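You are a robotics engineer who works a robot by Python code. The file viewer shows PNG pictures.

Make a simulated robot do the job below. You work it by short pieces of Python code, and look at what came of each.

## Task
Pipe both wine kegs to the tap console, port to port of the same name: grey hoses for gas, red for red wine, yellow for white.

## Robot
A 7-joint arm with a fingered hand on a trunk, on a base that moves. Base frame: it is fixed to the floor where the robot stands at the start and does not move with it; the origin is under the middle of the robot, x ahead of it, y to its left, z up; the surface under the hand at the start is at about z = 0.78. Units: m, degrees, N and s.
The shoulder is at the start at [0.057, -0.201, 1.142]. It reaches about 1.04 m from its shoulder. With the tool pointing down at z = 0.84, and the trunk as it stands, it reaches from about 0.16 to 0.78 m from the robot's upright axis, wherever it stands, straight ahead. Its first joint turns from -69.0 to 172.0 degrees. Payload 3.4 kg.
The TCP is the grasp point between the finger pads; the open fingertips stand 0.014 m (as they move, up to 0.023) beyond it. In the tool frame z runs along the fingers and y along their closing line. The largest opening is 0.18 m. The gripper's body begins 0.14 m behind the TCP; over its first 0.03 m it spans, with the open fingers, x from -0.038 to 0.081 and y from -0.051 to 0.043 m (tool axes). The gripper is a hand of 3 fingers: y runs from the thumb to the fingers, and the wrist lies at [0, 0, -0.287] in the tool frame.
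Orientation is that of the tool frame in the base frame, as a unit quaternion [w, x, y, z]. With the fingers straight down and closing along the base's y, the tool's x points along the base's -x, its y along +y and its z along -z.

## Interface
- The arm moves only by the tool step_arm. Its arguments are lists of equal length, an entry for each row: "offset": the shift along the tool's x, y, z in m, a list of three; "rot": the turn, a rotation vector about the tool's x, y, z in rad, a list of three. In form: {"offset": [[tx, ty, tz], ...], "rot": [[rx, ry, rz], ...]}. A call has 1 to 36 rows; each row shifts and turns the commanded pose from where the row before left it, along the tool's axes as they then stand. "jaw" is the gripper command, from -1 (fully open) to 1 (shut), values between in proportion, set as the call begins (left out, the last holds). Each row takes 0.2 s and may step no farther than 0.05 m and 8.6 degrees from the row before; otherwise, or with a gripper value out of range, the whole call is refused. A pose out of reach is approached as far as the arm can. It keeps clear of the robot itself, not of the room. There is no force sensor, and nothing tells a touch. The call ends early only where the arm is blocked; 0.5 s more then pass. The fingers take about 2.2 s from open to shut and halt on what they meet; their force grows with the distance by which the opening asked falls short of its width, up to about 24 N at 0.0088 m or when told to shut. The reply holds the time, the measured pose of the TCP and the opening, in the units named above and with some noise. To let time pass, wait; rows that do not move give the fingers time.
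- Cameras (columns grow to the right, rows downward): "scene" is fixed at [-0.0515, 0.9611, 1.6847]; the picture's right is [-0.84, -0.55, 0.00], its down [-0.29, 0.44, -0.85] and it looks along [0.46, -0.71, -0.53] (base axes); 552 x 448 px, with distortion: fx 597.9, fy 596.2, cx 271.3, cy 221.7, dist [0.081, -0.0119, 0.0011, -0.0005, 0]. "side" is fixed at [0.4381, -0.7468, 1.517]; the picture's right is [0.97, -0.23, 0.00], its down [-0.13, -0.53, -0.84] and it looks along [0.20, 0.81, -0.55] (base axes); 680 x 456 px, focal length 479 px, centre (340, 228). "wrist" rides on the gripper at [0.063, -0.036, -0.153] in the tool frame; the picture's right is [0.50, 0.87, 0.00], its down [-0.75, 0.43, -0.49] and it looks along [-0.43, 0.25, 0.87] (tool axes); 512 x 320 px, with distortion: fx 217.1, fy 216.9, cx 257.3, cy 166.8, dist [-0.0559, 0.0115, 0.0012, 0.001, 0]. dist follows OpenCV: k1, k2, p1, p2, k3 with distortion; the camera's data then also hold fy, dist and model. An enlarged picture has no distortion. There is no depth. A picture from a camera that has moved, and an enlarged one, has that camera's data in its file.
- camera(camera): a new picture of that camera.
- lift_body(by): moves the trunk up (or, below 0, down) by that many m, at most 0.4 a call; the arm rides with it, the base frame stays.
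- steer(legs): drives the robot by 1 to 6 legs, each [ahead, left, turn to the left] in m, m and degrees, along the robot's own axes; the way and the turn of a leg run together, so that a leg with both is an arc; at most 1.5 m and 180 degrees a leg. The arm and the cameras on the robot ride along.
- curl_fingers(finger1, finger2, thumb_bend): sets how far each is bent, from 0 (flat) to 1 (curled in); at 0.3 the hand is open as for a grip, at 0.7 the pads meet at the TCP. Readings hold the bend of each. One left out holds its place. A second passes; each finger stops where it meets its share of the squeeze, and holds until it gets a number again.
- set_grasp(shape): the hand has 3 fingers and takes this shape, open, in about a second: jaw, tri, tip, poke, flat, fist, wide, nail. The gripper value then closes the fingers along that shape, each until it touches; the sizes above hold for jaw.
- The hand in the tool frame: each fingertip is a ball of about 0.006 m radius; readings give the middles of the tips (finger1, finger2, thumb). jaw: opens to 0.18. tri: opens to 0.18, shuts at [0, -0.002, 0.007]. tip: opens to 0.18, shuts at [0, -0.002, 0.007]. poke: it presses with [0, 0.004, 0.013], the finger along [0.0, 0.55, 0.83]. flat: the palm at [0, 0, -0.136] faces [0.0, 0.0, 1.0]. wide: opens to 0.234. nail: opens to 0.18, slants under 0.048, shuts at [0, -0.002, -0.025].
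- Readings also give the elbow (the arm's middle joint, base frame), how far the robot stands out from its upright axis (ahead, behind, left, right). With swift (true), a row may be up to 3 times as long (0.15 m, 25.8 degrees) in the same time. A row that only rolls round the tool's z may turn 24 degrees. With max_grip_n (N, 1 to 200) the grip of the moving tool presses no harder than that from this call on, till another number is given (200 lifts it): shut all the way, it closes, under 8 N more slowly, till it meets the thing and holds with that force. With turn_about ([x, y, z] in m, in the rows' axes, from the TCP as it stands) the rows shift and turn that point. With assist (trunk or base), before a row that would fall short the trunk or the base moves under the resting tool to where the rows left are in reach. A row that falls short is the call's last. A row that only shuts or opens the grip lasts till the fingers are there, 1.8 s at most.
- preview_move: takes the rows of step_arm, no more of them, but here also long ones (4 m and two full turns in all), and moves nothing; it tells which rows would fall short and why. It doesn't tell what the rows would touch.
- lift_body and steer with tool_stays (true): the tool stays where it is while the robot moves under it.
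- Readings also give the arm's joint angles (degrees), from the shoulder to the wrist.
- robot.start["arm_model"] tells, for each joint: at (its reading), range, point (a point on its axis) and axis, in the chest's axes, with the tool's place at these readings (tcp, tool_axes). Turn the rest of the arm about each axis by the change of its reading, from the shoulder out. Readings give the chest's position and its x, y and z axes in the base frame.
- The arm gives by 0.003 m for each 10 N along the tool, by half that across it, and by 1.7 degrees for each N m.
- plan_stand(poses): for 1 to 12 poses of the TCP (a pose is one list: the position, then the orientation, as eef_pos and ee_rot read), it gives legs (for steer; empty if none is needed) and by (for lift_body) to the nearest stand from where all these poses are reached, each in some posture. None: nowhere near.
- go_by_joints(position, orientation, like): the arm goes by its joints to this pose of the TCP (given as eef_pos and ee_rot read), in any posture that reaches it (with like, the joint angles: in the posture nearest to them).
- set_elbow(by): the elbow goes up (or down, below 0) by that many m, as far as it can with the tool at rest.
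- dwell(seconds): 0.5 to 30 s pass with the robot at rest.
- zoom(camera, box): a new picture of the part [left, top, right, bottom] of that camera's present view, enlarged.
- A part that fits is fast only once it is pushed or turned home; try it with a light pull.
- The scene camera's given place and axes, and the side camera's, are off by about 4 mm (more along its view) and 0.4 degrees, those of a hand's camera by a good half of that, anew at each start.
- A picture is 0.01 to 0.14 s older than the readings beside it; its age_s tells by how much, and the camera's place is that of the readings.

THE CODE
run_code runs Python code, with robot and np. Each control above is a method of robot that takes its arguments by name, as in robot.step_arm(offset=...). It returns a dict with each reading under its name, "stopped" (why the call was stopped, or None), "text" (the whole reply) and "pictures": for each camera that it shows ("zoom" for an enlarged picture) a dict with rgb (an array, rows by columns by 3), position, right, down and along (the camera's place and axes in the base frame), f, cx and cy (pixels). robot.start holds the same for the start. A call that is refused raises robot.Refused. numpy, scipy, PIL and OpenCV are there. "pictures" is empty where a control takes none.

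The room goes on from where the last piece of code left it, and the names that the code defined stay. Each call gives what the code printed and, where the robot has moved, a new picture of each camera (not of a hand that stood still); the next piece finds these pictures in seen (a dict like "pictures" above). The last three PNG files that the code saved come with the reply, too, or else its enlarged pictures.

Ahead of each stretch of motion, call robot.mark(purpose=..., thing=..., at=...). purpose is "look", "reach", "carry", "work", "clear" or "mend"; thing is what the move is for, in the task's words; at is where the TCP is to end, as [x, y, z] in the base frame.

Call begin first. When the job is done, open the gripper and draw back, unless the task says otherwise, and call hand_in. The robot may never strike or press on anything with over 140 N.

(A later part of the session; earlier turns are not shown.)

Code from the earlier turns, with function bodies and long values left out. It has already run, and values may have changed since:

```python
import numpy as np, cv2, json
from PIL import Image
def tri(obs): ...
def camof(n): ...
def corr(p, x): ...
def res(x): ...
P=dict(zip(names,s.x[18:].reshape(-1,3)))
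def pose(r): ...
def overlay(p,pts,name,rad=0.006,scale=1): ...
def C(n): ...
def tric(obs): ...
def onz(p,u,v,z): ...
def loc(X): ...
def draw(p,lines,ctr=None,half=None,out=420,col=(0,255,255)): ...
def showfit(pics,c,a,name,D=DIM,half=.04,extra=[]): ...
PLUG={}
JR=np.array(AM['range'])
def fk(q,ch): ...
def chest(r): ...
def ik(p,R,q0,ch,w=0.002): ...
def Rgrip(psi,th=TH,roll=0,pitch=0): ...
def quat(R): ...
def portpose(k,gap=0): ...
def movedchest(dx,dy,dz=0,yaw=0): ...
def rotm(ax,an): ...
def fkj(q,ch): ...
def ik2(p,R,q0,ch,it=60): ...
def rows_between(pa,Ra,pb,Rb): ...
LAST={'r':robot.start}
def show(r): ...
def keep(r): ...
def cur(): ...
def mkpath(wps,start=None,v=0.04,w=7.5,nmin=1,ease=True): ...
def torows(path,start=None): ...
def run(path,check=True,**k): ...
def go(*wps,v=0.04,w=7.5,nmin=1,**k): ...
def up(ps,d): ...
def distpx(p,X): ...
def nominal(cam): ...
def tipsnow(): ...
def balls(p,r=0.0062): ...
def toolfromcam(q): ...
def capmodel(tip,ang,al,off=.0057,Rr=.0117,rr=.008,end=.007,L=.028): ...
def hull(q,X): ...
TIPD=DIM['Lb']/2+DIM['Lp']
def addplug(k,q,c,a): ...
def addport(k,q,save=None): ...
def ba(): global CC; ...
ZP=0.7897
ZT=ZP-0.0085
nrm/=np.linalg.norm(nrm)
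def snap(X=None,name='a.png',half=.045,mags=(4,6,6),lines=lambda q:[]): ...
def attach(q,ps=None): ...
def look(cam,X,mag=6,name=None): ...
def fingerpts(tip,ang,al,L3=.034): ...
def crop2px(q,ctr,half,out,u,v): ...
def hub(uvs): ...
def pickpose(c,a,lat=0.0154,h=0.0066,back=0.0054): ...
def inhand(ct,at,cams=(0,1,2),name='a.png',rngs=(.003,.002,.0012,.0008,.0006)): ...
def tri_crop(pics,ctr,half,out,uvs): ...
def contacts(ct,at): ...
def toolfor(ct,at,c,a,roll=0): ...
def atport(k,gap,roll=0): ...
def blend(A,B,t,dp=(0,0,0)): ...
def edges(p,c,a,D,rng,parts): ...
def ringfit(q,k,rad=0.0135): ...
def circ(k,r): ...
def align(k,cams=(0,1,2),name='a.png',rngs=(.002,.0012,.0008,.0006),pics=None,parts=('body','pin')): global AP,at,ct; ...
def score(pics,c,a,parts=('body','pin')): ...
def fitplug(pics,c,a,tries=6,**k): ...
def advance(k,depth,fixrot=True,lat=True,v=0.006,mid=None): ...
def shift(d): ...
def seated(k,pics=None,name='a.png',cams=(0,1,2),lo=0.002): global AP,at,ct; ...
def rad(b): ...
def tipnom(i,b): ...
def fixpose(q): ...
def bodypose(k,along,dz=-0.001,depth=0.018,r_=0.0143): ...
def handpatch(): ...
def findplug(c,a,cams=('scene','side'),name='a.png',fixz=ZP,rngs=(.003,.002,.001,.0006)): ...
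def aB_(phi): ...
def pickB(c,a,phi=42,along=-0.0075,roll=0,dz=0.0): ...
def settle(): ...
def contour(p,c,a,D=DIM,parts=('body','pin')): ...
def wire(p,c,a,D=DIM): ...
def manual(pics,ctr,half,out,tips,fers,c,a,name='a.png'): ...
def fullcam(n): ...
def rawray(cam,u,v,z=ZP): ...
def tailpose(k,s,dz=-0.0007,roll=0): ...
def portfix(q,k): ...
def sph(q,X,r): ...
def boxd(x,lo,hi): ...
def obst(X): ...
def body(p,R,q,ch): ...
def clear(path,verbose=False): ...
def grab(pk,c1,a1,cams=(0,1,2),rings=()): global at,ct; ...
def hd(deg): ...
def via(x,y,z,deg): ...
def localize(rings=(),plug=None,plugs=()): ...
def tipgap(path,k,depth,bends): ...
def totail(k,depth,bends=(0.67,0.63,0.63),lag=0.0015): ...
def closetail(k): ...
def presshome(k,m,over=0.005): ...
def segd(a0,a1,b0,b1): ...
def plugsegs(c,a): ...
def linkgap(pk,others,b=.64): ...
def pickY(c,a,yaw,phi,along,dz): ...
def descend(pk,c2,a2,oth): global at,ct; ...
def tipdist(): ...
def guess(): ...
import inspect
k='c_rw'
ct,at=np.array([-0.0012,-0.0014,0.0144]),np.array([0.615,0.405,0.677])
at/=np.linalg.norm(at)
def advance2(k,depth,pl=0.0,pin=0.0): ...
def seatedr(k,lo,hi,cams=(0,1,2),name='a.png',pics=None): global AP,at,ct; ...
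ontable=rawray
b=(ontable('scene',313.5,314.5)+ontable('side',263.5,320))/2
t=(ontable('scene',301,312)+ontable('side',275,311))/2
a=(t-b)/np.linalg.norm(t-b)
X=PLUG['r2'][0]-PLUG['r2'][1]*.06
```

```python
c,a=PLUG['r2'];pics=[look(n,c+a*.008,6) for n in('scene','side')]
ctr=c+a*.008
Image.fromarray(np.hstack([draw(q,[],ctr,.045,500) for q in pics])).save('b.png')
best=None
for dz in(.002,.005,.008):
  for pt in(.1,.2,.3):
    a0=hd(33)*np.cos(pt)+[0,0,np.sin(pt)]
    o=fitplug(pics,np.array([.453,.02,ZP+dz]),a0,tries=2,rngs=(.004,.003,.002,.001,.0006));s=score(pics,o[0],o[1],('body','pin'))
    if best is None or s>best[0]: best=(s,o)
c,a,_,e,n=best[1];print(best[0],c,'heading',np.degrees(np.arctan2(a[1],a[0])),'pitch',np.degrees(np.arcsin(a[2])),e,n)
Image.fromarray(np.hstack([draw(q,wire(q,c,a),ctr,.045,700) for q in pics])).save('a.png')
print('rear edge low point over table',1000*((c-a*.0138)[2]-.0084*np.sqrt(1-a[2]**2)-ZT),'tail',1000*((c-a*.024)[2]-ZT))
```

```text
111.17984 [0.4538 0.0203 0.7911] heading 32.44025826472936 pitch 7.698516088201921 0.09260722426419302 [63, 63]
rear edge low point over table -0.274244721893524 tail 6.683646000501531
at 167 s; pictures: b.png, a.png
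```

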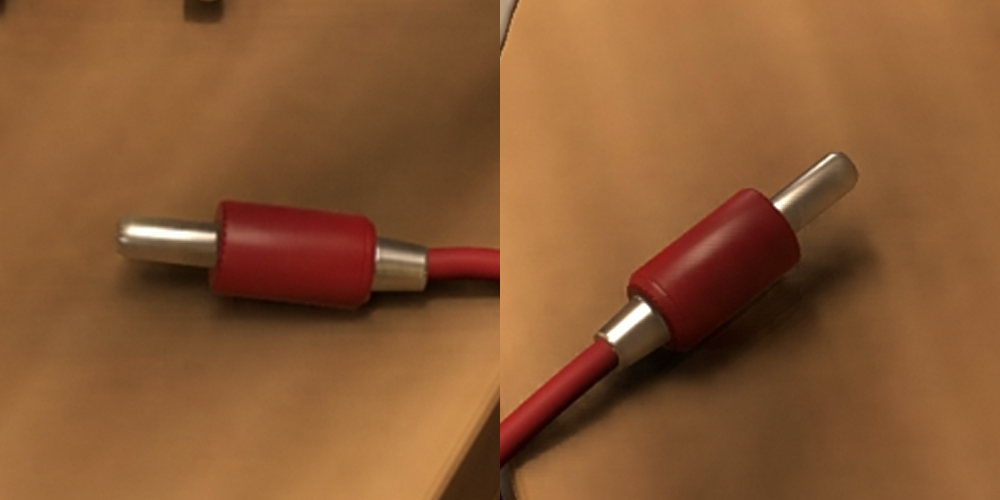

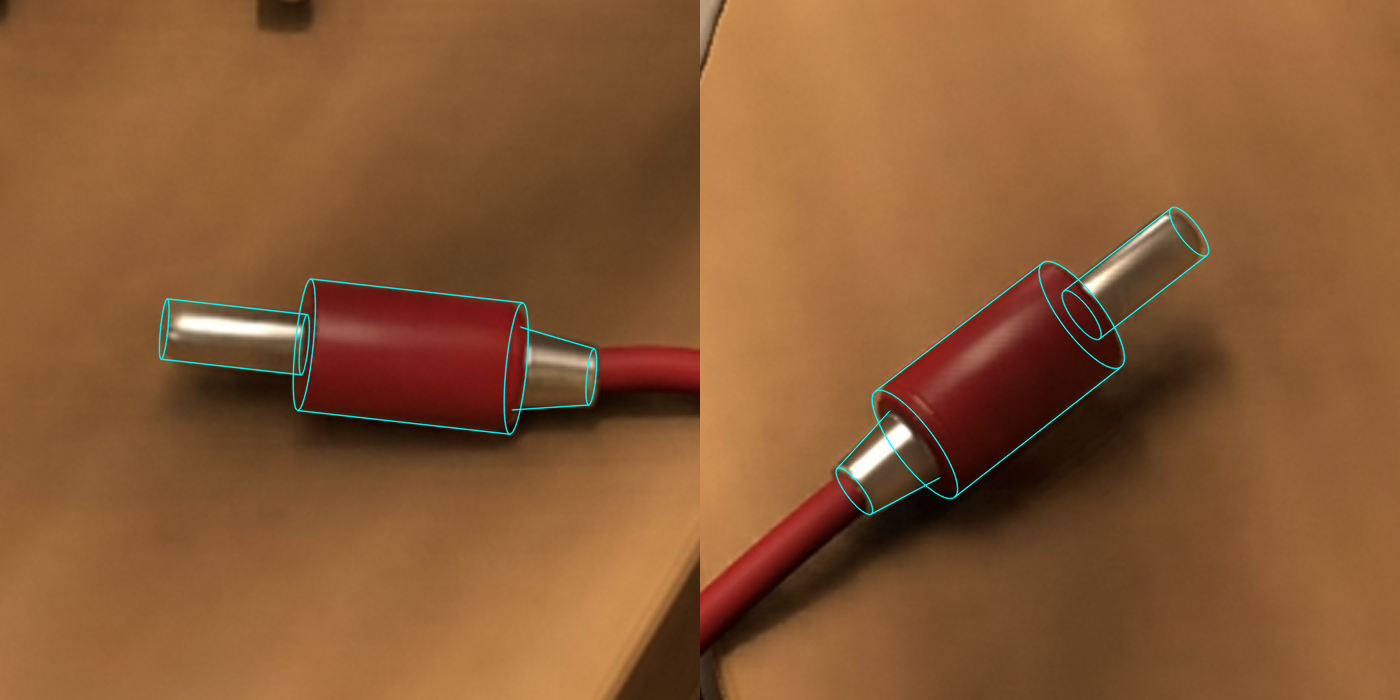

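```python
PLUG['r2']=(c,a);cr,ar=c.copy(),a.copy()
OTH=[PLUG['y1'],PLUG['y2']]
def pk_r2(c,a,phi=40): 
    h=np.array([a[0],a[1],0]);h/=np.linalg.norm(h);g=c-a*.0075
    return pickB(np.r_[g[:2],ZP],h,phi=phi,along=0,dz=-0.0009)
pk=pk_r2(c,a);print(pk[0],linkgap(pk,OTH))
p,R=cur();w1=(p-nrm*0.025+[0,0,.03],R)
path=mkpath([w1,blend(w1,up(pk,.05),.55,[0,0,.035]),up(pk,.05),up(pk,.02)],v=.04,w=7.5);clear(path,True)
o,r_=torows(path+[pk]);print(robot.preview_move(offset=o,rot=r_)['text'])
print([(j['range']) for j in robot.start['arm_model']['joints']] if 'joints' in robot.start['arm_model'] else robot.start['arm_model'])
```

```text
[0.4475 0.0163 0.7997] [55.5, 91.7]
[0.716 0.073 0.9  ] [ 71.  50. -78. 124.  26. -72. 131.] (0.031, 'J2_0', 'console')
[0.685 0.068 0.913] [ 70.  54. -76. 130.  27. -73. 130.] (0.064, 'J2_0', 'console')
[0.65  0.061 0.913] [ 68.  60. -75. 136.  27. -70. 128.] (0.1, 'J2_0', 'console')
[0.614 0.053 0.913] [ 65.  66. -74. 142.  27. -67. 126.] (0.136, 'J2_0', 'console')
[0.578 0.044 0.913] [ 63.  73. -74. 144.  27. -62. 125.] (0.172, 'J2_0', 'console')
[0.543 0.037 0.911] [ 60.  81. -74. 144.  25. -56. 124.] (0.208, 'J2_0', 'console')
[0.509 0.029 0.901] [ 56.  89. -76. 144.  20. -48. 124.] (0.243, 'J2_0', 'console')
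[0.476 0.022 0.886] [ 50.  97. -79. 144.  11. -39. 126.] (0.276, 'J2_0', 'console')
[0.451 0.017 0.861] [ 45. 100. -82. 144.  -1. -31. 131.] (0.302, 'J2_0', 'console')
[0.447 0.016 0.832] [ 42.  97. -84. 144.  -9. -29. 134.] (0.306, 'J2_0', 'console')
[0.447 0.016 0.82 ] [ 41.  95. -85. 144. -12. -29. 136.] (0.306, 'J2_0', 'console')
min clearance (0.031, 'J2_0', 'console') at row 0 of 11 last (0.306, 'J2_0', 'console') lowest arm part 0.097 q end [ 41.  95. -85. 144. -12. -29. 136.]
would fall short: row 6, 7, 8, 9 (row 6: joint 4, 6 at its end (1 is at the shoulder); short by 0.03 m and 3.0 degrees; another posture of the arm reaches the last pose; with assist the robot looks for a place from which the rows are in reach)
fingertips at the last pose, as now bent (base frame): [[0.461, 0.024, 0.809], [0.456, -0.002, 0.787], [0.435, 0.031, 0.787]]
{'at': [122.58, 1.95, -67.71, 80.2, 113.39, -115.15, -1.41], 'range': [[-66.0, 170.0], [-23.0, 147.0], [-147.0, 147.0], [2.0, 144.0], [-164.0, 164.0], [-115.0, 115.0], [-172.0, 172.0]], 'point': [[0.0156, -0.1243, 0.0004], [0.0155, -0.1993, 0.0005], [0.1125, -0.2031, 0.063], [0.3331, -0.1824, 0.2196], [0.3569, -0.0855, 0.2828], [0.4146, 0.1317, 0.3934], [0.4218, 0.1315, 0.3389]], 'axis': [[-0.0002, -1.0, 0.0015], [0.5416, -0.0014, -0.8406], [0.8401, -0.0334, 0.5414], [-0.5121, -0.3779, 0.7713], [-0.0332, 0.9061, 0.4218], [0.9911, -0.0247, 0.1311], [0.1311, -0.0026, -0.9914]], 'slides': [False, False, False, False, False, False, False], 'tcp': [0.4523, 0.1309, 0.1087], 'tool_axes': [[-0.9914, 0.0001, -0.1311], [0.0004, 1.0, -0.0026], [0.1311, -0.0026, -0.9914]]}
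at 167 s; pictures: scene, wrist, side
```

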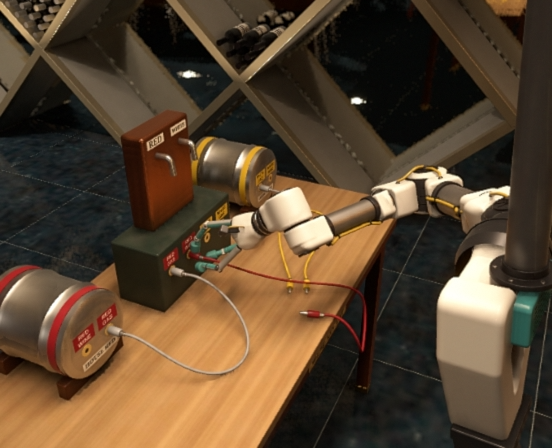

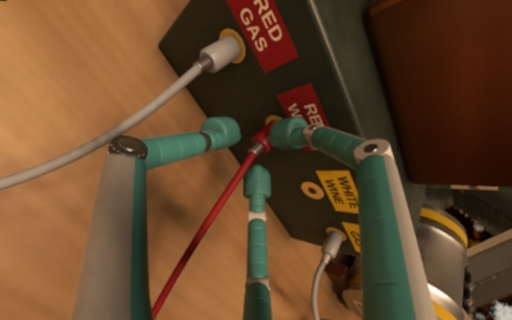

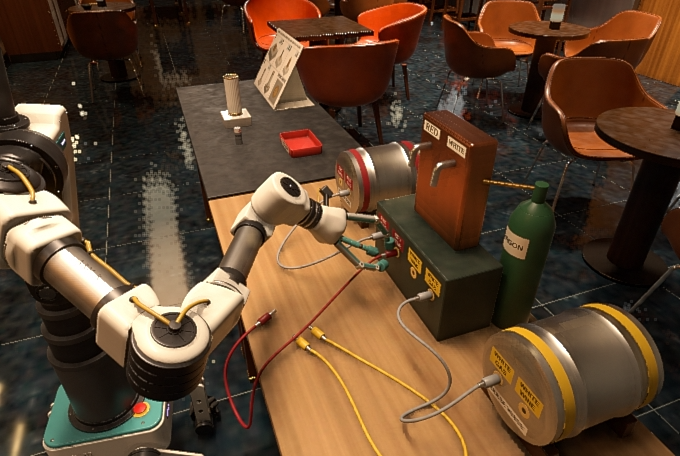

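```python
ctn,atn=np.array([-0.0012,-0.0005,0.0150]),np.array([0.64,0.37,0.673]);atn/=np.linalg.norm(atn)
def V(x,y,z,deg): return toolfor(ctn,atn,np.array([x,y,z]),hd(deg))
def AP_(k,gap): return toolfor(ctn,atn,P[k]-nrm*(TIPD+gap),nrm)
kk='k_rw'
seq=path+[pk]+mkpath([up(pk,.02),V(.475,.06,.85,36),V(.51,.22,.89,42),V(.55,.37,.89,30),V(.62,.42,.883,12),AP_(kk,.012),AP_(kk,-.012),tailpose(kk,.044),tailpose(kk,.027)],start=pk,v=.03,w=6.5)
lim=np.array(robot.start['arm_model']['range'])
ch0=chest(LAST['r']);print(ch0)
```

```text
(array([0.0515, 0.2116, 1.1435]), array([[ 0.9918,  0.0016,  0.1276],
       [-0.001 ,  1.    , -0.0045],
       [-0.1276,  0.0043,  0.9918]]))
at 167 s; pictures: none, as the robot has not moved
```

```python
def evalstand(seq,d,verbose=False,q=None):
    ch=(ch0[0]+np.array(d),ch0[1]);q=np.array(LAST['r']['joint angles']) if q is None else q
    q,e,m,pts=ik2(*seq[0],q,ch,it=40);Q=[];E=[];low=9;cl=9
    for p_,R_ in seq:
        q,e,m,pts=ik2(p_,R_,q,ch,it=14);Q.append(q);E.append(e)
        S=body(p_,R_,q,ch);low=min(low,min(X[2]-r for n,X,r in S[:10])-ZT);cl=min(cl,min(obst(X)[0]-r for n,X,r in S[:10]))
        if verbose: print(p_.round(3),q.round(0),round(e,4))
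    Q=np.array(Q);mg=np.minimum(Q-JR[:,0],JR[:,1]-Q).min(0)
    return round(max(E),4),mg.round(0).tolist(),round(low,3),round(cl,3),round(float(np.abs(np.diff(Q,axis=0)).max())),Q[-1].round(0).tolist()
for d in[(0,0,0),(-.06,0,0),(-.1,0,0),(-.15,0,0),(-.1,.06,0),(-.1,.12,0),(-.05,.12,0),(0,.15,0),(0,0,.1),(0,0,.15),(0,0,.2),(-.06,0,.1),(-.06,.1,.1)]:
    print(d,evalstand(seq,d))
```

```text
(0, 0, 0) (np.float64(0.275), [94.0, 19.0, 67.0, 0.0, 123.0, 13.0, 32.0], np.float64(0.057), np.float64(0.104), 22, [67.0, -4.0, -79.0, 93.0, 10.0, -93.0, 135.0])
(-0.06, 0, 0) (np.float64(0.0921), [95.0, 18.0, 68.0, 0.0, 118.0, 21.0, 37.0], np.float64(0.077), np.float64(0.104), 19, [71.0, -5.0, -78.0, 82.0, 14.0, -84.0, 133.0])
(-0.1, 0, 0) (np.float64(0.0), [92.0, 16.0, 68.0, 1.0, 115.0, 26.0, 39.0], np.float64(0.077), np.float64(0.104), 16, [73.0, -6.0, -78.0, 74.0, 16.0, -78.0, 131.0])
(-0.15, 0, 0) (np.float64(0.0), [89.0, 12.0, 66.0, 7.0, 111.0, 32.0, 42.0], np.float64(0.077), np.float64(0.104), 13, [77.0, -9.0, -80.0, 62.0, 21.0, -70.0, 129.0])
(-0.1, 0.06, 0) (np.float64(0.0), [95.0, 24.0, 70.0, 4.0, 108.0, 26.0, 42.0], np.float64(0.077), np.float64(0.104), 20, [70.0, 2.0, -75.0, 84.0, 15.0, -80.0, 128.0])
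(-0.1, 0.12, 0) (np.float64(0.0), [97.0, 32.0, 62.0, 7.0, 98.0, 26.0, 44.0], np.float64(0.077), np.float64(0.104), 20, [68.0, 10.0, -72.0, 92.0, 15.0, -81.0, 126.0])
(-0.05, 0.12, 0) (np.float64(0.0216), [87.0, 33.0, 46.0, 0.0, 102.0, 17.0, 44.0], np.float64(0.054), np.float64(0.104), 27, [63.0, 10.0, -71.0, 101.0, 11.0, -88.0, 126.0])
(0, 0.15, 0) (np.float64(0.2813), [0.0, 0.0, 38.0, 0.0, 120.0, 41.0, 0.0], np.float64(0.077), np.float64(0.104), 23, [-66.0, 147.0, 59.0, 121.0, 32.0, -73.0, 172.0])
(0, 0, 0.1) (np.float64(0.0658), [68.0, 16.0, 71.0, 0.0, 134.0, 20.0, 27.0], np.float64(0.077), np.float64(0.104), 20, [50.0, -6.0, -73.0, 84.0, -7.0, -83.0, 128.0])
(0, 0, 0.15) (np.float64(0.0), [54.0, 14.0, 74.0, 2.0, 136.0, 26.0, 32.0], np.float64(0.077), np.float64(0.104), 15, [45.0, -8.0, -71.0, 79.0, -13.0, -77.0, 127.0])
(0, 0, 0.2) (np.float64(0.0), [51.0, 13.0, 77.0, 9.0, 139.0, 33.0, 40.0], np.float64(0.077), np.float64(0.104), 13, [41.0, -9.0, -70.0, 72.0, -17.0, -70.0, 129.0])
(-0.06, 0, 0.1) (np.float64(0.0), [79.0, 15.0, 72.0, 5.0, 134.0, 27.0, 42.0], np.float64(0.077), np.float64(0.104), 16, [57.0, -7.0, -74.0, 74.0, -0.0, -76.0, 129.0])
(-0.06, 0.1, 0.1) (np.float64(0.5043), [0.0, 0.0, 28.0, 11.0, 97.0, 44.0, 0.0], np.float64(0.077), np.float64(0.104), 71, [-66.0, 147.0, 56.0, 109.0, 26.0, -70.0, 172.0])
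at 167 s; pictures: none, as the robot has not moved
```

```python
pky1=pickB(*PLUG['y1'],phi=42,dz=-.0012);pky2=pickB(*PLUG['y2'],phi=42,dz=-.0012)
seqy=mkpath([up(pky1,.1),pky1],start=tailpose('k_rw',.06))+mkpath([up(pky1,.03),V(.55,-.08,.87,95),V(.58,-.25,.89,30),V(.68,-.38,.885,7),AP_('k_ww',-.012),tailpose('k_ww',.027)],start=pky1,v=.03,w=6.5)
seqz=mkpath([up(pky2,.1),pky2],start=tailpose('k_ww',.06))+mkpath([up(pky2,.03),V(.54,-.03,.87,80),V(.62,-.01,.885,30),AP_('c_ww',-.012),tailpose('c_ww',.027)],start=pky2,v=.03,w=6.5)
for d in[(0,0,0),(0,0,.15),(0,0,.18),(0,0,.2)]:
    a1=evalstand(seq,d);a2=evalstand(seqy,d,q=np.array(a1[-1]));a3=evalstand(seqz,d,q=np.array(a2[-1]));print(d);print('  ',a1);print('  ',a2);print('  ',a3)
ps=[[float(v) for v in p_]+[float(v) for v in quat(R_)] for p_,R_ in(pk,V(.475,.06,.85,36),V(.51,.22,.89,42),AP_(kk,-.012),tailpose(kk,.027))]
print(robot.plan_stand(poses=ps)['text'])
print({k_:v for k_,v in robot.start.items() if k_ in('chest position','chest axes','trunk travel left (down, up)')})
```

```text
(0, 0, 0)
   (np.float64(0.275), [94.0, 19.0, 67.0, 0.0, 123.0, 13.0, 32.0], np.float64(0.057), np.float64(0.104), 22, [67.0, -4.0, -79.0, 93.0, 10.0, -93.0, 135.0])
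   (np.float64(0.0), [92.0, 21.0, 74.0, 8.0, 38.0, 9.0, 45.0], np.float64(0.014), np.float64(0.08), 19, [69.0, 71.0, -62.0, 80.0, 81.0, -39.0, 60.0])
   (np.float64(0.0), [95.0, 60.0, 77.0, 9.0, 35.0, 11.0, 52.0], np.float64(0.08), np.float64(0.106), 13, [63.0, 56.0, -68.0, 118.0, 29.0, -63.0, 120.0])
(0, 0, 0.15)
   (np.float64(0.0), [54.0, 14.0, 74.0, 2.0, 136.0, 26.0, 32.0], np.float64(0.077), np.float64(0.104), 15, [45.0, -8.0, -71.0, 79.0, -13.0, -77.0, 127.0])
   (np.float64(0.0), [98.0, 19.0, 79.0, 20.0, 45.0, 16.0, 51.0], np.float64(0.079), np.float64(0.08), 23, [54.0, 62.0, -57.0, 69.0, 81.0, -28.0, 51.0])
   (np.float64(0.0), [102.0, 69.0, 83.0, 18.0, 42.0, 15.0, 58.0], np.float64(0.08), np.float64(0.106), 15, [38.0, 46.0, -54.0, 106.0, 13.0, -53.0, 114.0])
(0, 0, 0.18)
   (np.float64(0.0), [52.0, 13.0, 76.0, 6.0, 138.0, 30.0, 37.0], np.float64(0.077), np.float64(0.104), 13, [42.0, -8.0, -70.0, 75.0, -15.0, -73.0, 128.0])
   (np.float64(0.0), [96.0, 19.0, 77.0, 23.0, 45.0, 18.0, 50.0], np.float64(0.08), np.float64(0.08), 25, [52.0, 60.0, -56.0, 65.0, 84.0, -26.0, 47.0])
   (np.float64(0.0), [98.0, 65.0, 84.0, 21.0, 44.0, 16.0, 61.0], np.float64(0.08), np.float64(0.106), 16, [34.0, 42.0, -51.0, 102.0, 10.0, -51.0, 111.0])
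(0, 0, 0.2)
   (np.float64(0.0), [51.0, 13.0, 77.0, 9.0, 139.0, 33.0, 40.0], np.float64(0.077), np.float64(0.104), 13, [41.0, -9.0, -70.0, 72.0, -17.0, -70.0, 129.0])
   (np.float64(0.0), [95.0, 19.0, 72.0, 25.0, 44.0, 19.0, 50.0], np.float64(0.08), np.float64(0.08), 27, [51.0, 58.0, -56.0, 62.0, 86.0, -25.0, 43.0])
   (np.float64(0.0), [96.0, 63.0, 85.0, 23.0, 45.0, 16.0, 63.0], np.float64(0.08), np.float64(0.106), 16, [31.0, 40.0, -48.0, 100.0, 9.0, -49.0, 109.0])
legs: []
by: 0.0
{'trunk travel left (down, up)': [-0.25, 0.292], 'chest position': [0.0405, -0.0013, 1.1441], 'chest axes': [[0.9919, 0.0002, -0.1274], [0.0, 1.0, 0.0015], [0.1274, -0.0015, 0.9919]]}
at 167 s; pictures: scene, wrist, side
```

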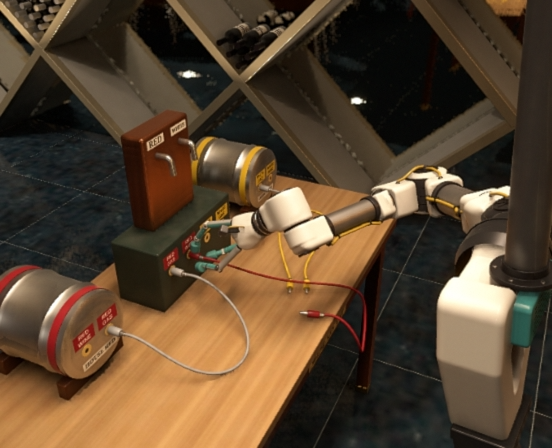

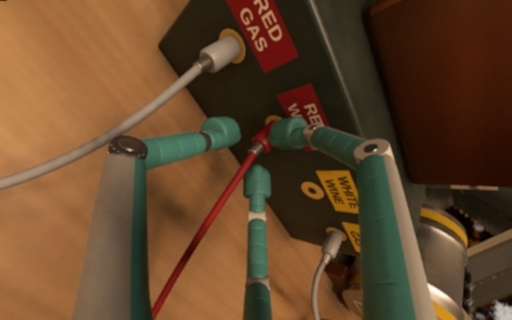

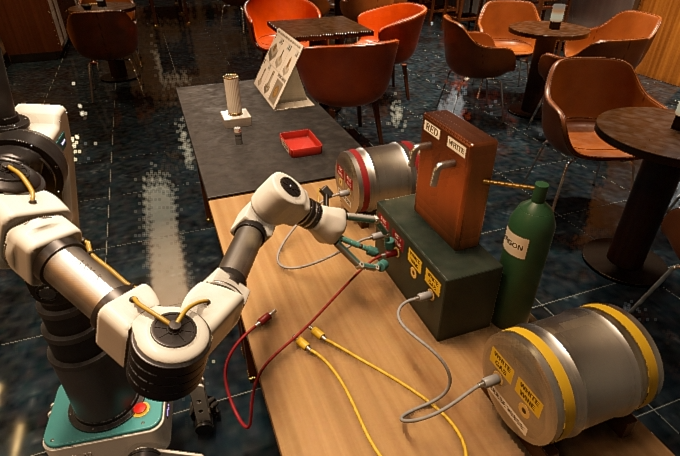

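```python
robot.mark(purpose='reach',thing='red wine hose, second plug',at=[float(v) for v in pk[0]])
p,R=cur();w1=(p-nrm*0.025+[0,0,.03],R);w2=blend(w1,up(pk,.05),.3,[0,0,.02])
r=run(mkpath([w1,w2],v=.035),jaw=0.68,max_grip_n=10)
r=keep(robot.lift_body(by=0.18,tool_stays=True));show(r);print(r['chest position'],r['chest axes'],r['text'][:300])
x=seatedr('c_rw',.013,.0192,cams=(1,2))
ch0=chest(LAST['r'])
pics=[look(n,cr+ar*.008,6) for n in('scene','side')]
c,a,_,e,n=fitplug(pics,cr,ar,tries=3,rngs=(.003,.002,.001,.0006));print(c,(c-cr)*1000,np.degrees(np.arctan2(a[1],a[0])),np.degrees(np.arcsin(a[2])),e,n)
Image.fromarray(np.hstack([draw(q,wire(q,c,a),cr+ar*.008,.045,500) for q in pics])).save('b.png')
path=mkpath([blend(cur(),up(pk,.05),.55,[0,0,.02]),up(pk,.05),up(pk,.022)],v=.04,w=7.5);clear(path,True)
o,r_=torows(path+[pk]);print(robot.preview_move(offset=o,rot=r_)['text'])
```

```text
5 rows; err mm [ 0.2 -0.1  1.5] deg [-0.02  0.05 -0.21] stopped None
{'stopped': None, 'time_s': 171.9, 'eef_pos': [0.6245, 0.0534, 0.9134], 'grip_width': 0.0298, 'bend': [0.64, 0.64, 0.63], 'fingertips': [[0.0182, 0.0109, 0.0061], [-0.0175, 0.0108, 0.0072], [0.0, -0.0209, 0.0069]], 'joint angles': [49.2, 57.3, -87.5, 119.1, 2.6, -50.9, 137.6], 'elbow': [0.2073, -0.2922, 1.1727], 'robot x, y, heading': [0.0076, 0.2167, -0.2]}
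[0.0147, 0.2099, 1.3221] [[0.9999, -0.0015, -0.0099], [0.0016, 1.0, 0.0046], [0.0099, -0.0047, 0.9999]] time_s: 171.9
eef_pos: [0.6245, 0.0534, 0.9134]
ee_rot: [0.057, 0.839, 0.344, 0.418]
grip_width: 0.0298
shape: jaw
bend: [0.64, 0.64, 0.63]
fingertips: [[0.0182, 0.0109, 0.0061], [-0.0175, 0.0108, 0.0072], [0.0, -0.0209, 0.0069]]
joint angles: [49.2, 57.3, -87.5, 119.1, 2.6, -50.9, 137.6]
elbow: [0.
depth 18.1 mm (home 18) yaw -1.2 pitch 1.6 score 80.5
[0.4539 0.0205 0.7908] [ 0.1035  0.2253 -0.2604] 34.159348405547135 6.056334828884898 0.10237654229767129 [64, 64]
[0.606 0.05  0.913] [ 46.  59. -86. 121.   2. -49. 136.] (0.144, 'J2_0', 'console')
[0.573 0.043 0.909] [ 42.  64. -84. 124.  -1. -45. 135.] (0.177, 'J2_0', 'console')
[0.541 0.036 0.902] [ 37.  68. -83. 126.  -5. -41. 134.] (0.21, 'J2_0', 'console')
[0.508 0.029 0.893] [ 31.  72. -81. 128. -10. -36. 136.] (0.243, 'J2_0', 'console')
[0.477 0.023 0.88 ] [ 25.  75. -79. 128. -17. -32. 139.] (0.275, 'J2_0', 'console')
[0.451 0.017 0.86 ] [ 17.  76. -75. 125. -26. -26. 144.] (0.302, 'J2_0', 'console')
[0.447 0.016 0.834] [ 12.  74. -71. 121. -30. -23. 145.] (0.306, 'J2_0', 'console')
[0.447 0.016 0.822] [  8.  72. -67. 119. -31. -22. 144.] (0.306, 'J2_0', 'console')
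min clearance (0.144, 'J2_0', 'console') at row 0 of 8 last (0.306, 'J2_0', 'console') lowest arm part 0.099 q end [  8.  72. -67. 119. -31. -22. 144.]
every row is in reach
fingertips at the last pose, as now bent (base frame): [[0.464, 0.025, 0.812], [0.456, 0.0, 0.788], [0.437, 0.03, 0.788]]
at 172 s; pictures: scene, wrist, side, a.png, b.png
```

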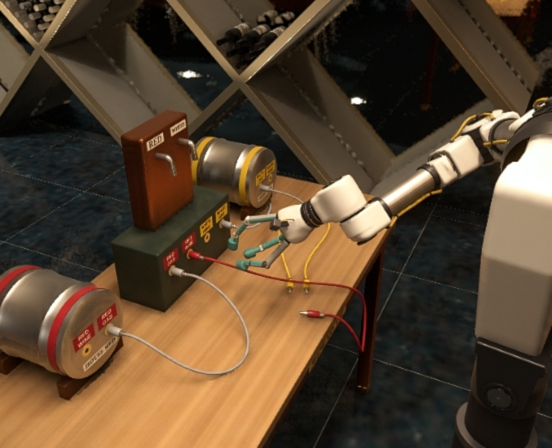

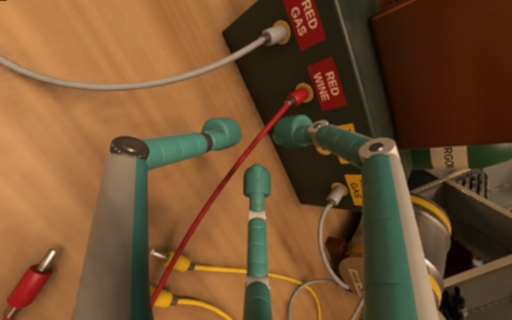

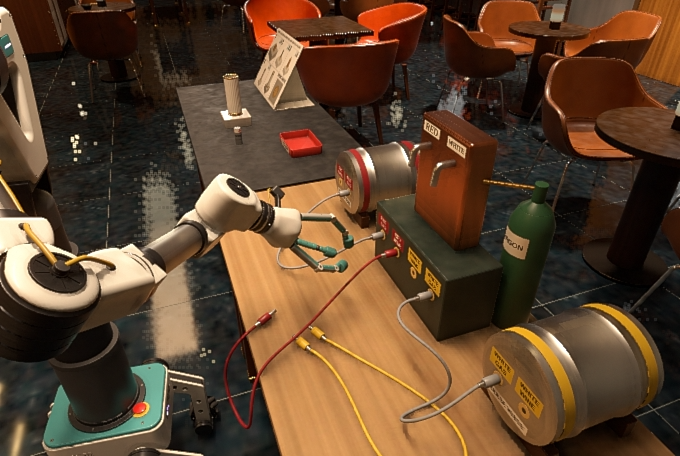

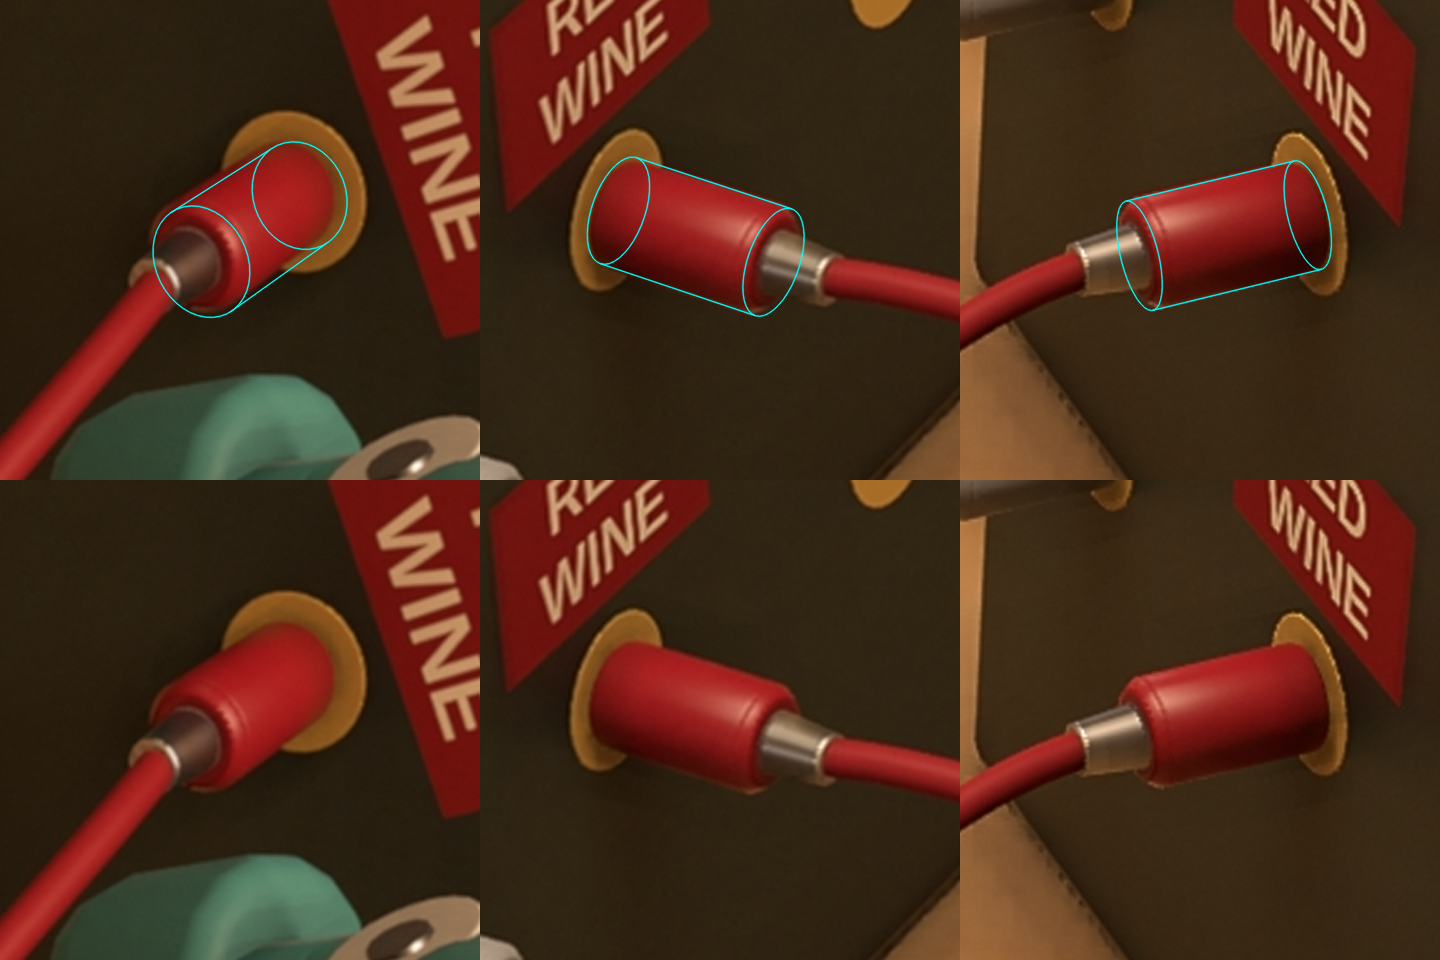

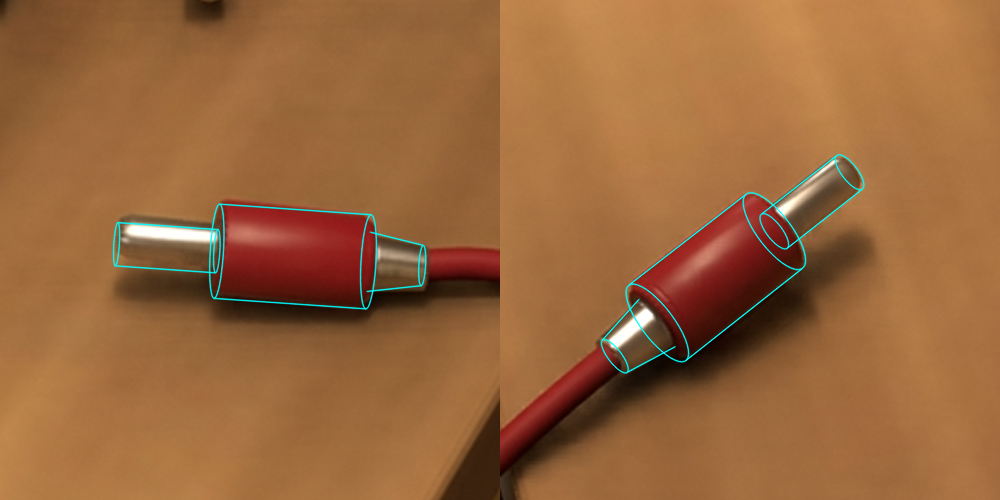

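```python
r=run(path);print(r['bend'],r['fingertips'])
localize(rings=['c_ww'],plugs=[PLUG['y1'],PLUG['y2']])
pics=[look(n,cr+ar*.008,m) for n,m in(('wrist',4),('scene',6),('side',6))]
p,R=cur()
cw,aw,_,e,n=fitplug(pics[:1],cr,ar,fixz=cr[2],tries=4,rngs=(.003,.002,.001,.0006));print('wrist only',(cw-cr)*1000,np.degrees(np.arctan2(aw[1],aw[0])),np.degrees(np.arcsin(aw[2])),e,n)
Image.fromarray(np.hstack([draw(q,wire(q,cr,ar)+balls(q,.006),cr+ar*.008,.05,560) for q in pics])).save('a.png')
```

```text
8 rows; err mm [ 1.4 -0.8  2. ] deg [ 0.29 -0.02  0.31] stopped None
[0.64, 0.64, 0.63] [[0.0182, 0.0109, 0.0061], [-0.0175, 0.0108, 0.0072], [0.0, -0.0209, 0.0069]]
localize ['c_ww', 'plug', 'plug'] shift mm [0.8 0.  0. ] sd [0.5 0.4 0.6] deg [-0.03  0.13  0.02] cost 0.8
wrist only [0.1044 0.5866 0.0056] 32.634837608297126 8.800054761922082 0.04055320914721948 [51]
at 175 s; pictures: scene, wrist, side, a.png
```

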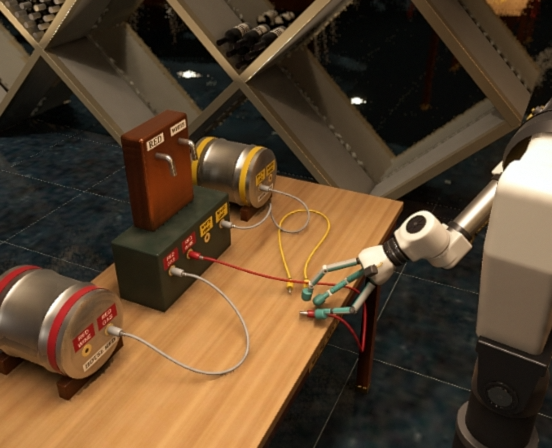

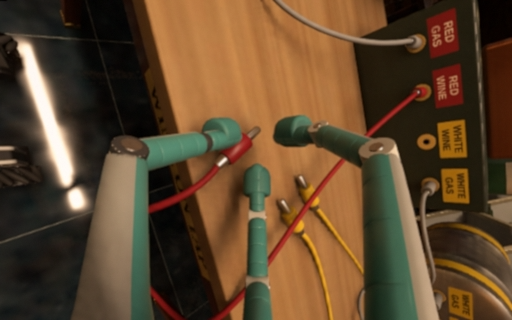

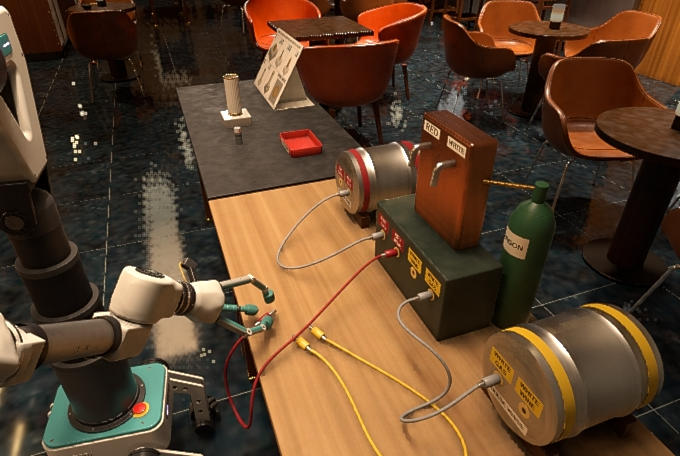

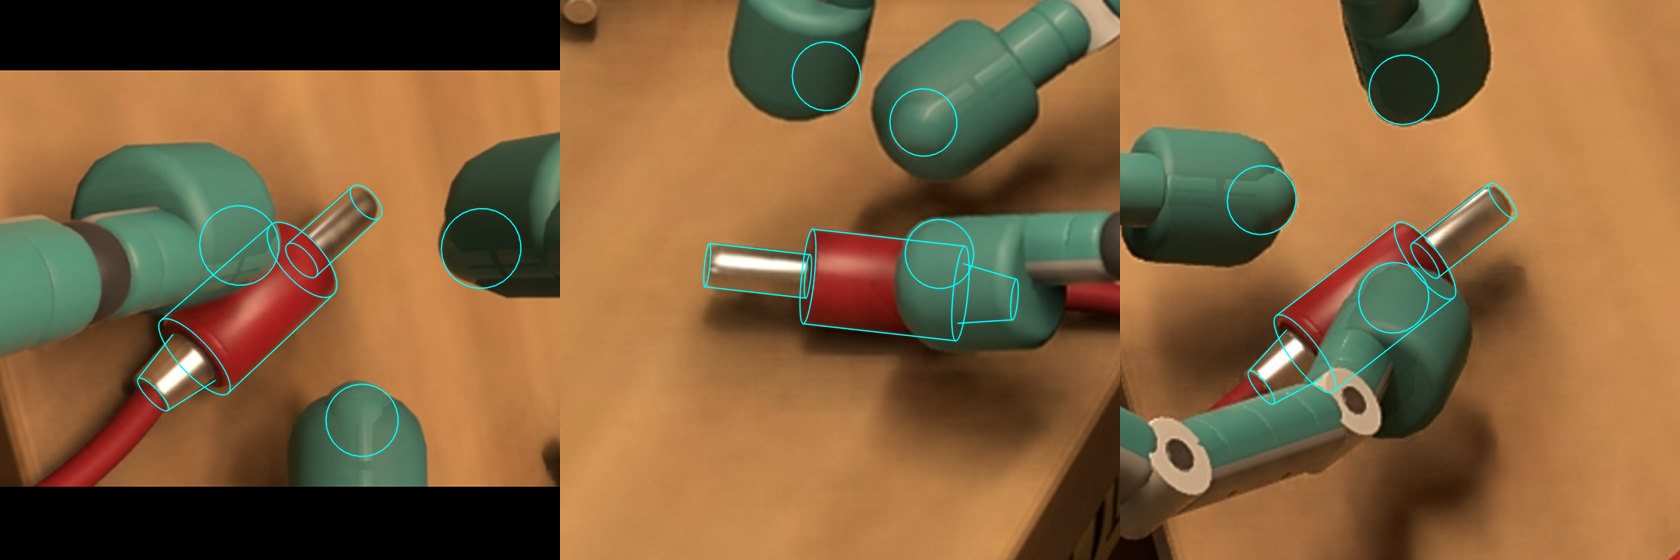

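```python
c2=(cw+cr)/2;a2=(aw+ar)/2;a2/=np.linalg.norm(a2)
pk=up(pk_r2(c2,a2),0.0002)
r=go(pk,v=0.012);localize(rings=['c_ww'],plugs=[PLUG['y1'],PLUG['y2'],(c2,a2)]);p,R=cur()
print('off target',((p-pk[0])*1000).round(1),'tip heights over ZP',[round(1000*float(t[2]-ZP),1) for t in tipsnow()])
ct,at=R.T@(c2-p),R.T@a2;contacts(ct,at);snap(c2,lines=lambda q:wire(q,c2,a2));
```

```text
4 rows; err mm [-1.3  0.5  0. ] deg [ 0.03 -0.19 -0.21] stopped None
localize ['c_ww', 'plug', 'plug', 'plug'] shift mm [ 1.  -0.5  0.1] sd [0.5 0.2 0.5] deg [-0.06  0.08  0.16] cost 1.9
off target [-0.4  0.2  0.6] tip heights over ZP [23.2, -1.3, -1.2]
  along 13.7 radial 20.0;  along -8.7 radial 17.8;  along -8.8 radial 17.4; angles [95, 171, 94]
at 176 s; pictures: scene, wrist, side, a.png
```

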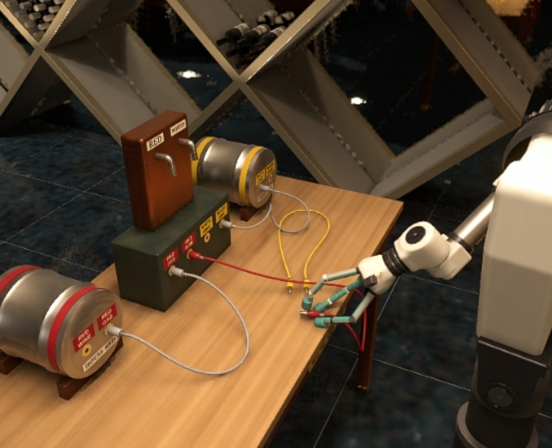

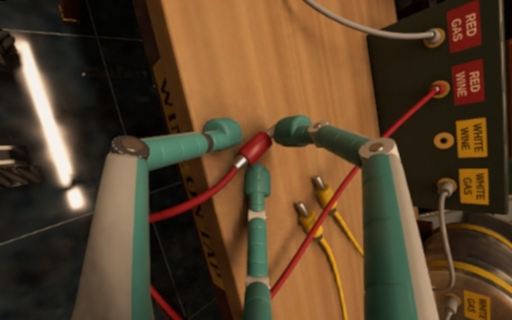

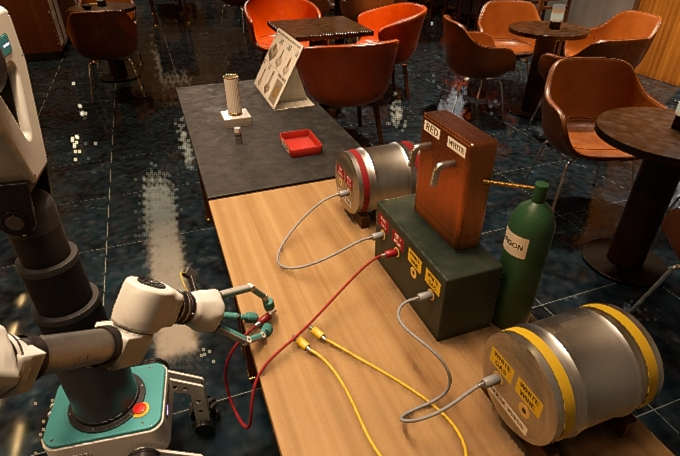

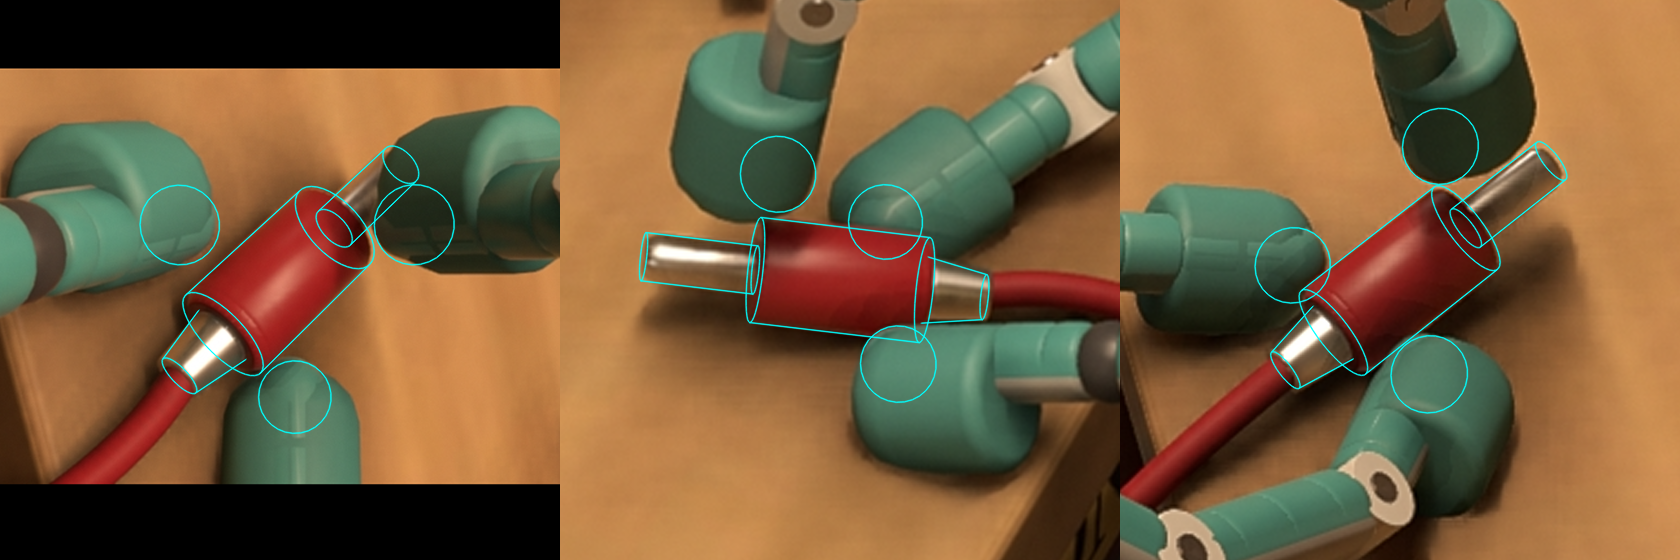

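```python
keep(robot.curl_fingers(finger1=0.67,finger2=0.71,thumb_bend=0.71));tipdist()
localize(rings=['c_ww'],plugs=OTH)
ct,at,pics=inhand(ct,at);contacts(ct,at)
```

```text
bend [0.67, 0.68, 0.66] tips [[0.0119, 0.0071, 0.007], [-0.0099, 0.0057, 0.0077], [0.0001, -0.0177, 0.0084]] tip distance 25.5
localize ['c_ww', 'plug', 'plug'] shift mm [ 0.6 -0.2  0.3] sd [0.5 0.4 0.5] deg [-0.04  0.1   0.01] cost 0.6
plug [0.4532 0.0205 0.7914] heading 29.2 pitch 7.6 in tool [-0.0013 -0.0017  0.0118] [0.6099 0.4163 0.6743] res 0.175 [16, 30, 33]
  along 8.5 radial 14.2;  along -4.9 radial 11.0;  along -8.1 radial 14.3; angles [85, 174, 100]
at 177 s; pictures: scene, wrist, side, a.png
```

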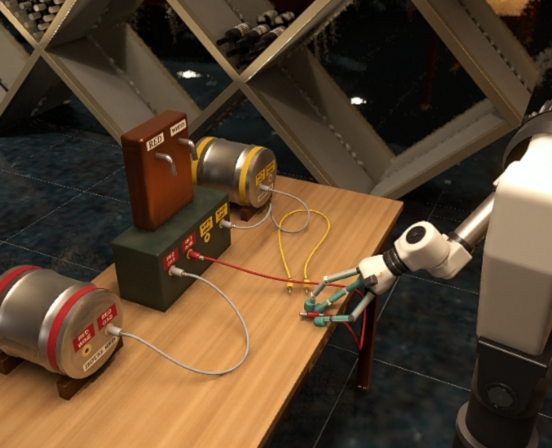

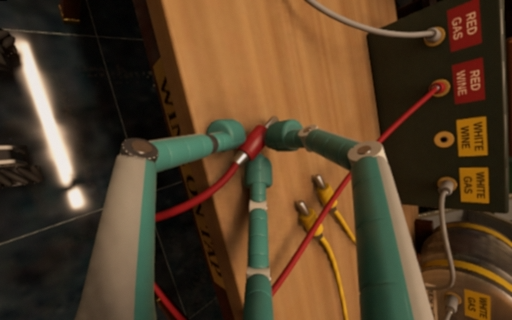

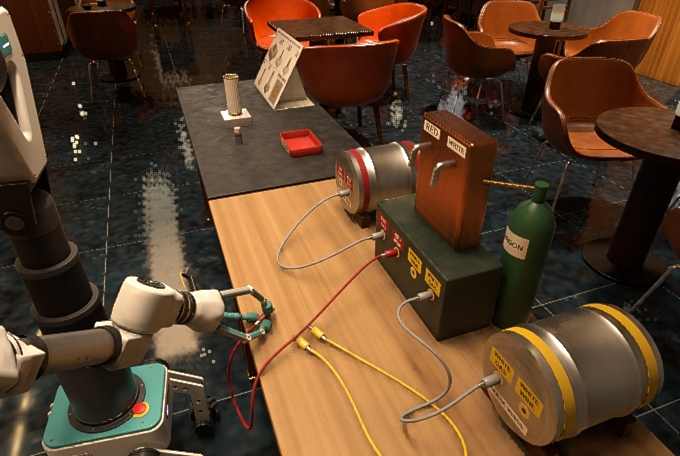

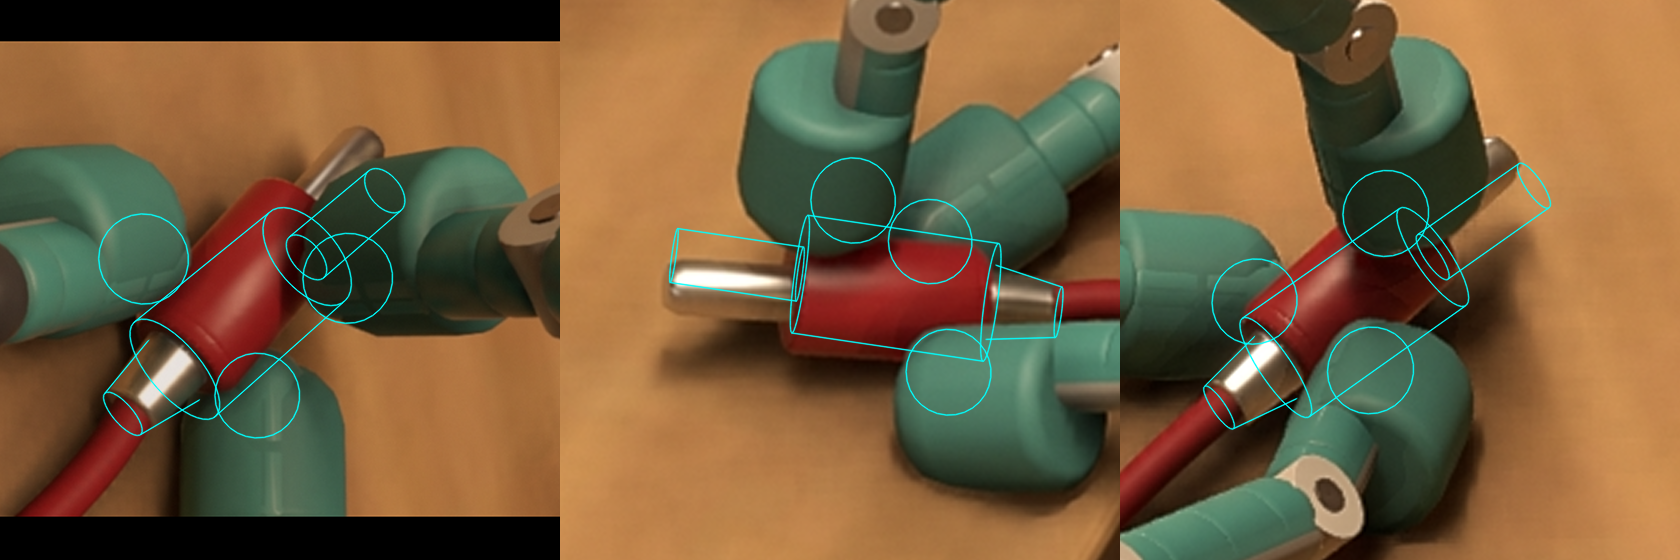

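```python
def bestfit(starts,cams=(0,1,2),name='a.png',rngs=(.003,.002,.0012,.0008,.0006)):
    p,R=cur();c,a=p+R@starts[0][0],R@starts[0][1]
    pics=[look(k_,c+a*.008,m) for k_,m in zip(('wrist','scene','side'),(4,6,6))];use=[pics[i] for i in cams];best=None
    for ct_,at_ in starts:
        o=fitplug(use,p+R@ct_,R@at_,tries=2,rngs=rngs);s=score(use,o[0],o[1],('body','pin'))
        if best is None or s>best[0]: best=(s,o)
    c,a,_,e,n=best[1]
    Image.fromarray(np.hstack([draw(q,balls(q,.006)+wire(q,c,a),c+a*.008,.04,560) for q in pics])).save(name)
    print('plug',c,'heading',np.degrees(np.arctan2(a[1],a[0])).round(1),'pitch',np.degrees(np.arcsin(a[2])).round(1),'in tool',R.T@(c-p),R.T@a,'score',round(best[0],1),'res',round(e,3),n)
    return R.T@(c-p),R.T@a
def starts(phis=(44,52),yaws=(-8,0,8),along=.0075):
    f=np.array(LAST['r']['fingertips']);m=(f[1]+f[2])/2;out=[]
    for ph in phis:
        a=aB_(np.radians(ph));u=np.cross(a,[-.5,.866,0]);u/=np.linalg.norm(u)
        for y in yaws:
            a2=rotm(u,np.radians(y))@a;out.append((m+a2*along,a2))
    return out
ct,at=bestfit(starts());contacts(ct,at)
```

```text
plug [0.4529 0.024  0.7918] heading 38.5 pitch 9.1 in tool [ 0.0014 -0.0037  0.0127] [0.7034 0.2853 0.651 ] score 115.6 res 0.099 [40, 45, 39]
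  along 6.7 radial 14.6;  along -8.5 radial 13.0;  along -7.7 radial 12.5; angles [69, 173, 119]
at 177 s; pictures: a.png
```

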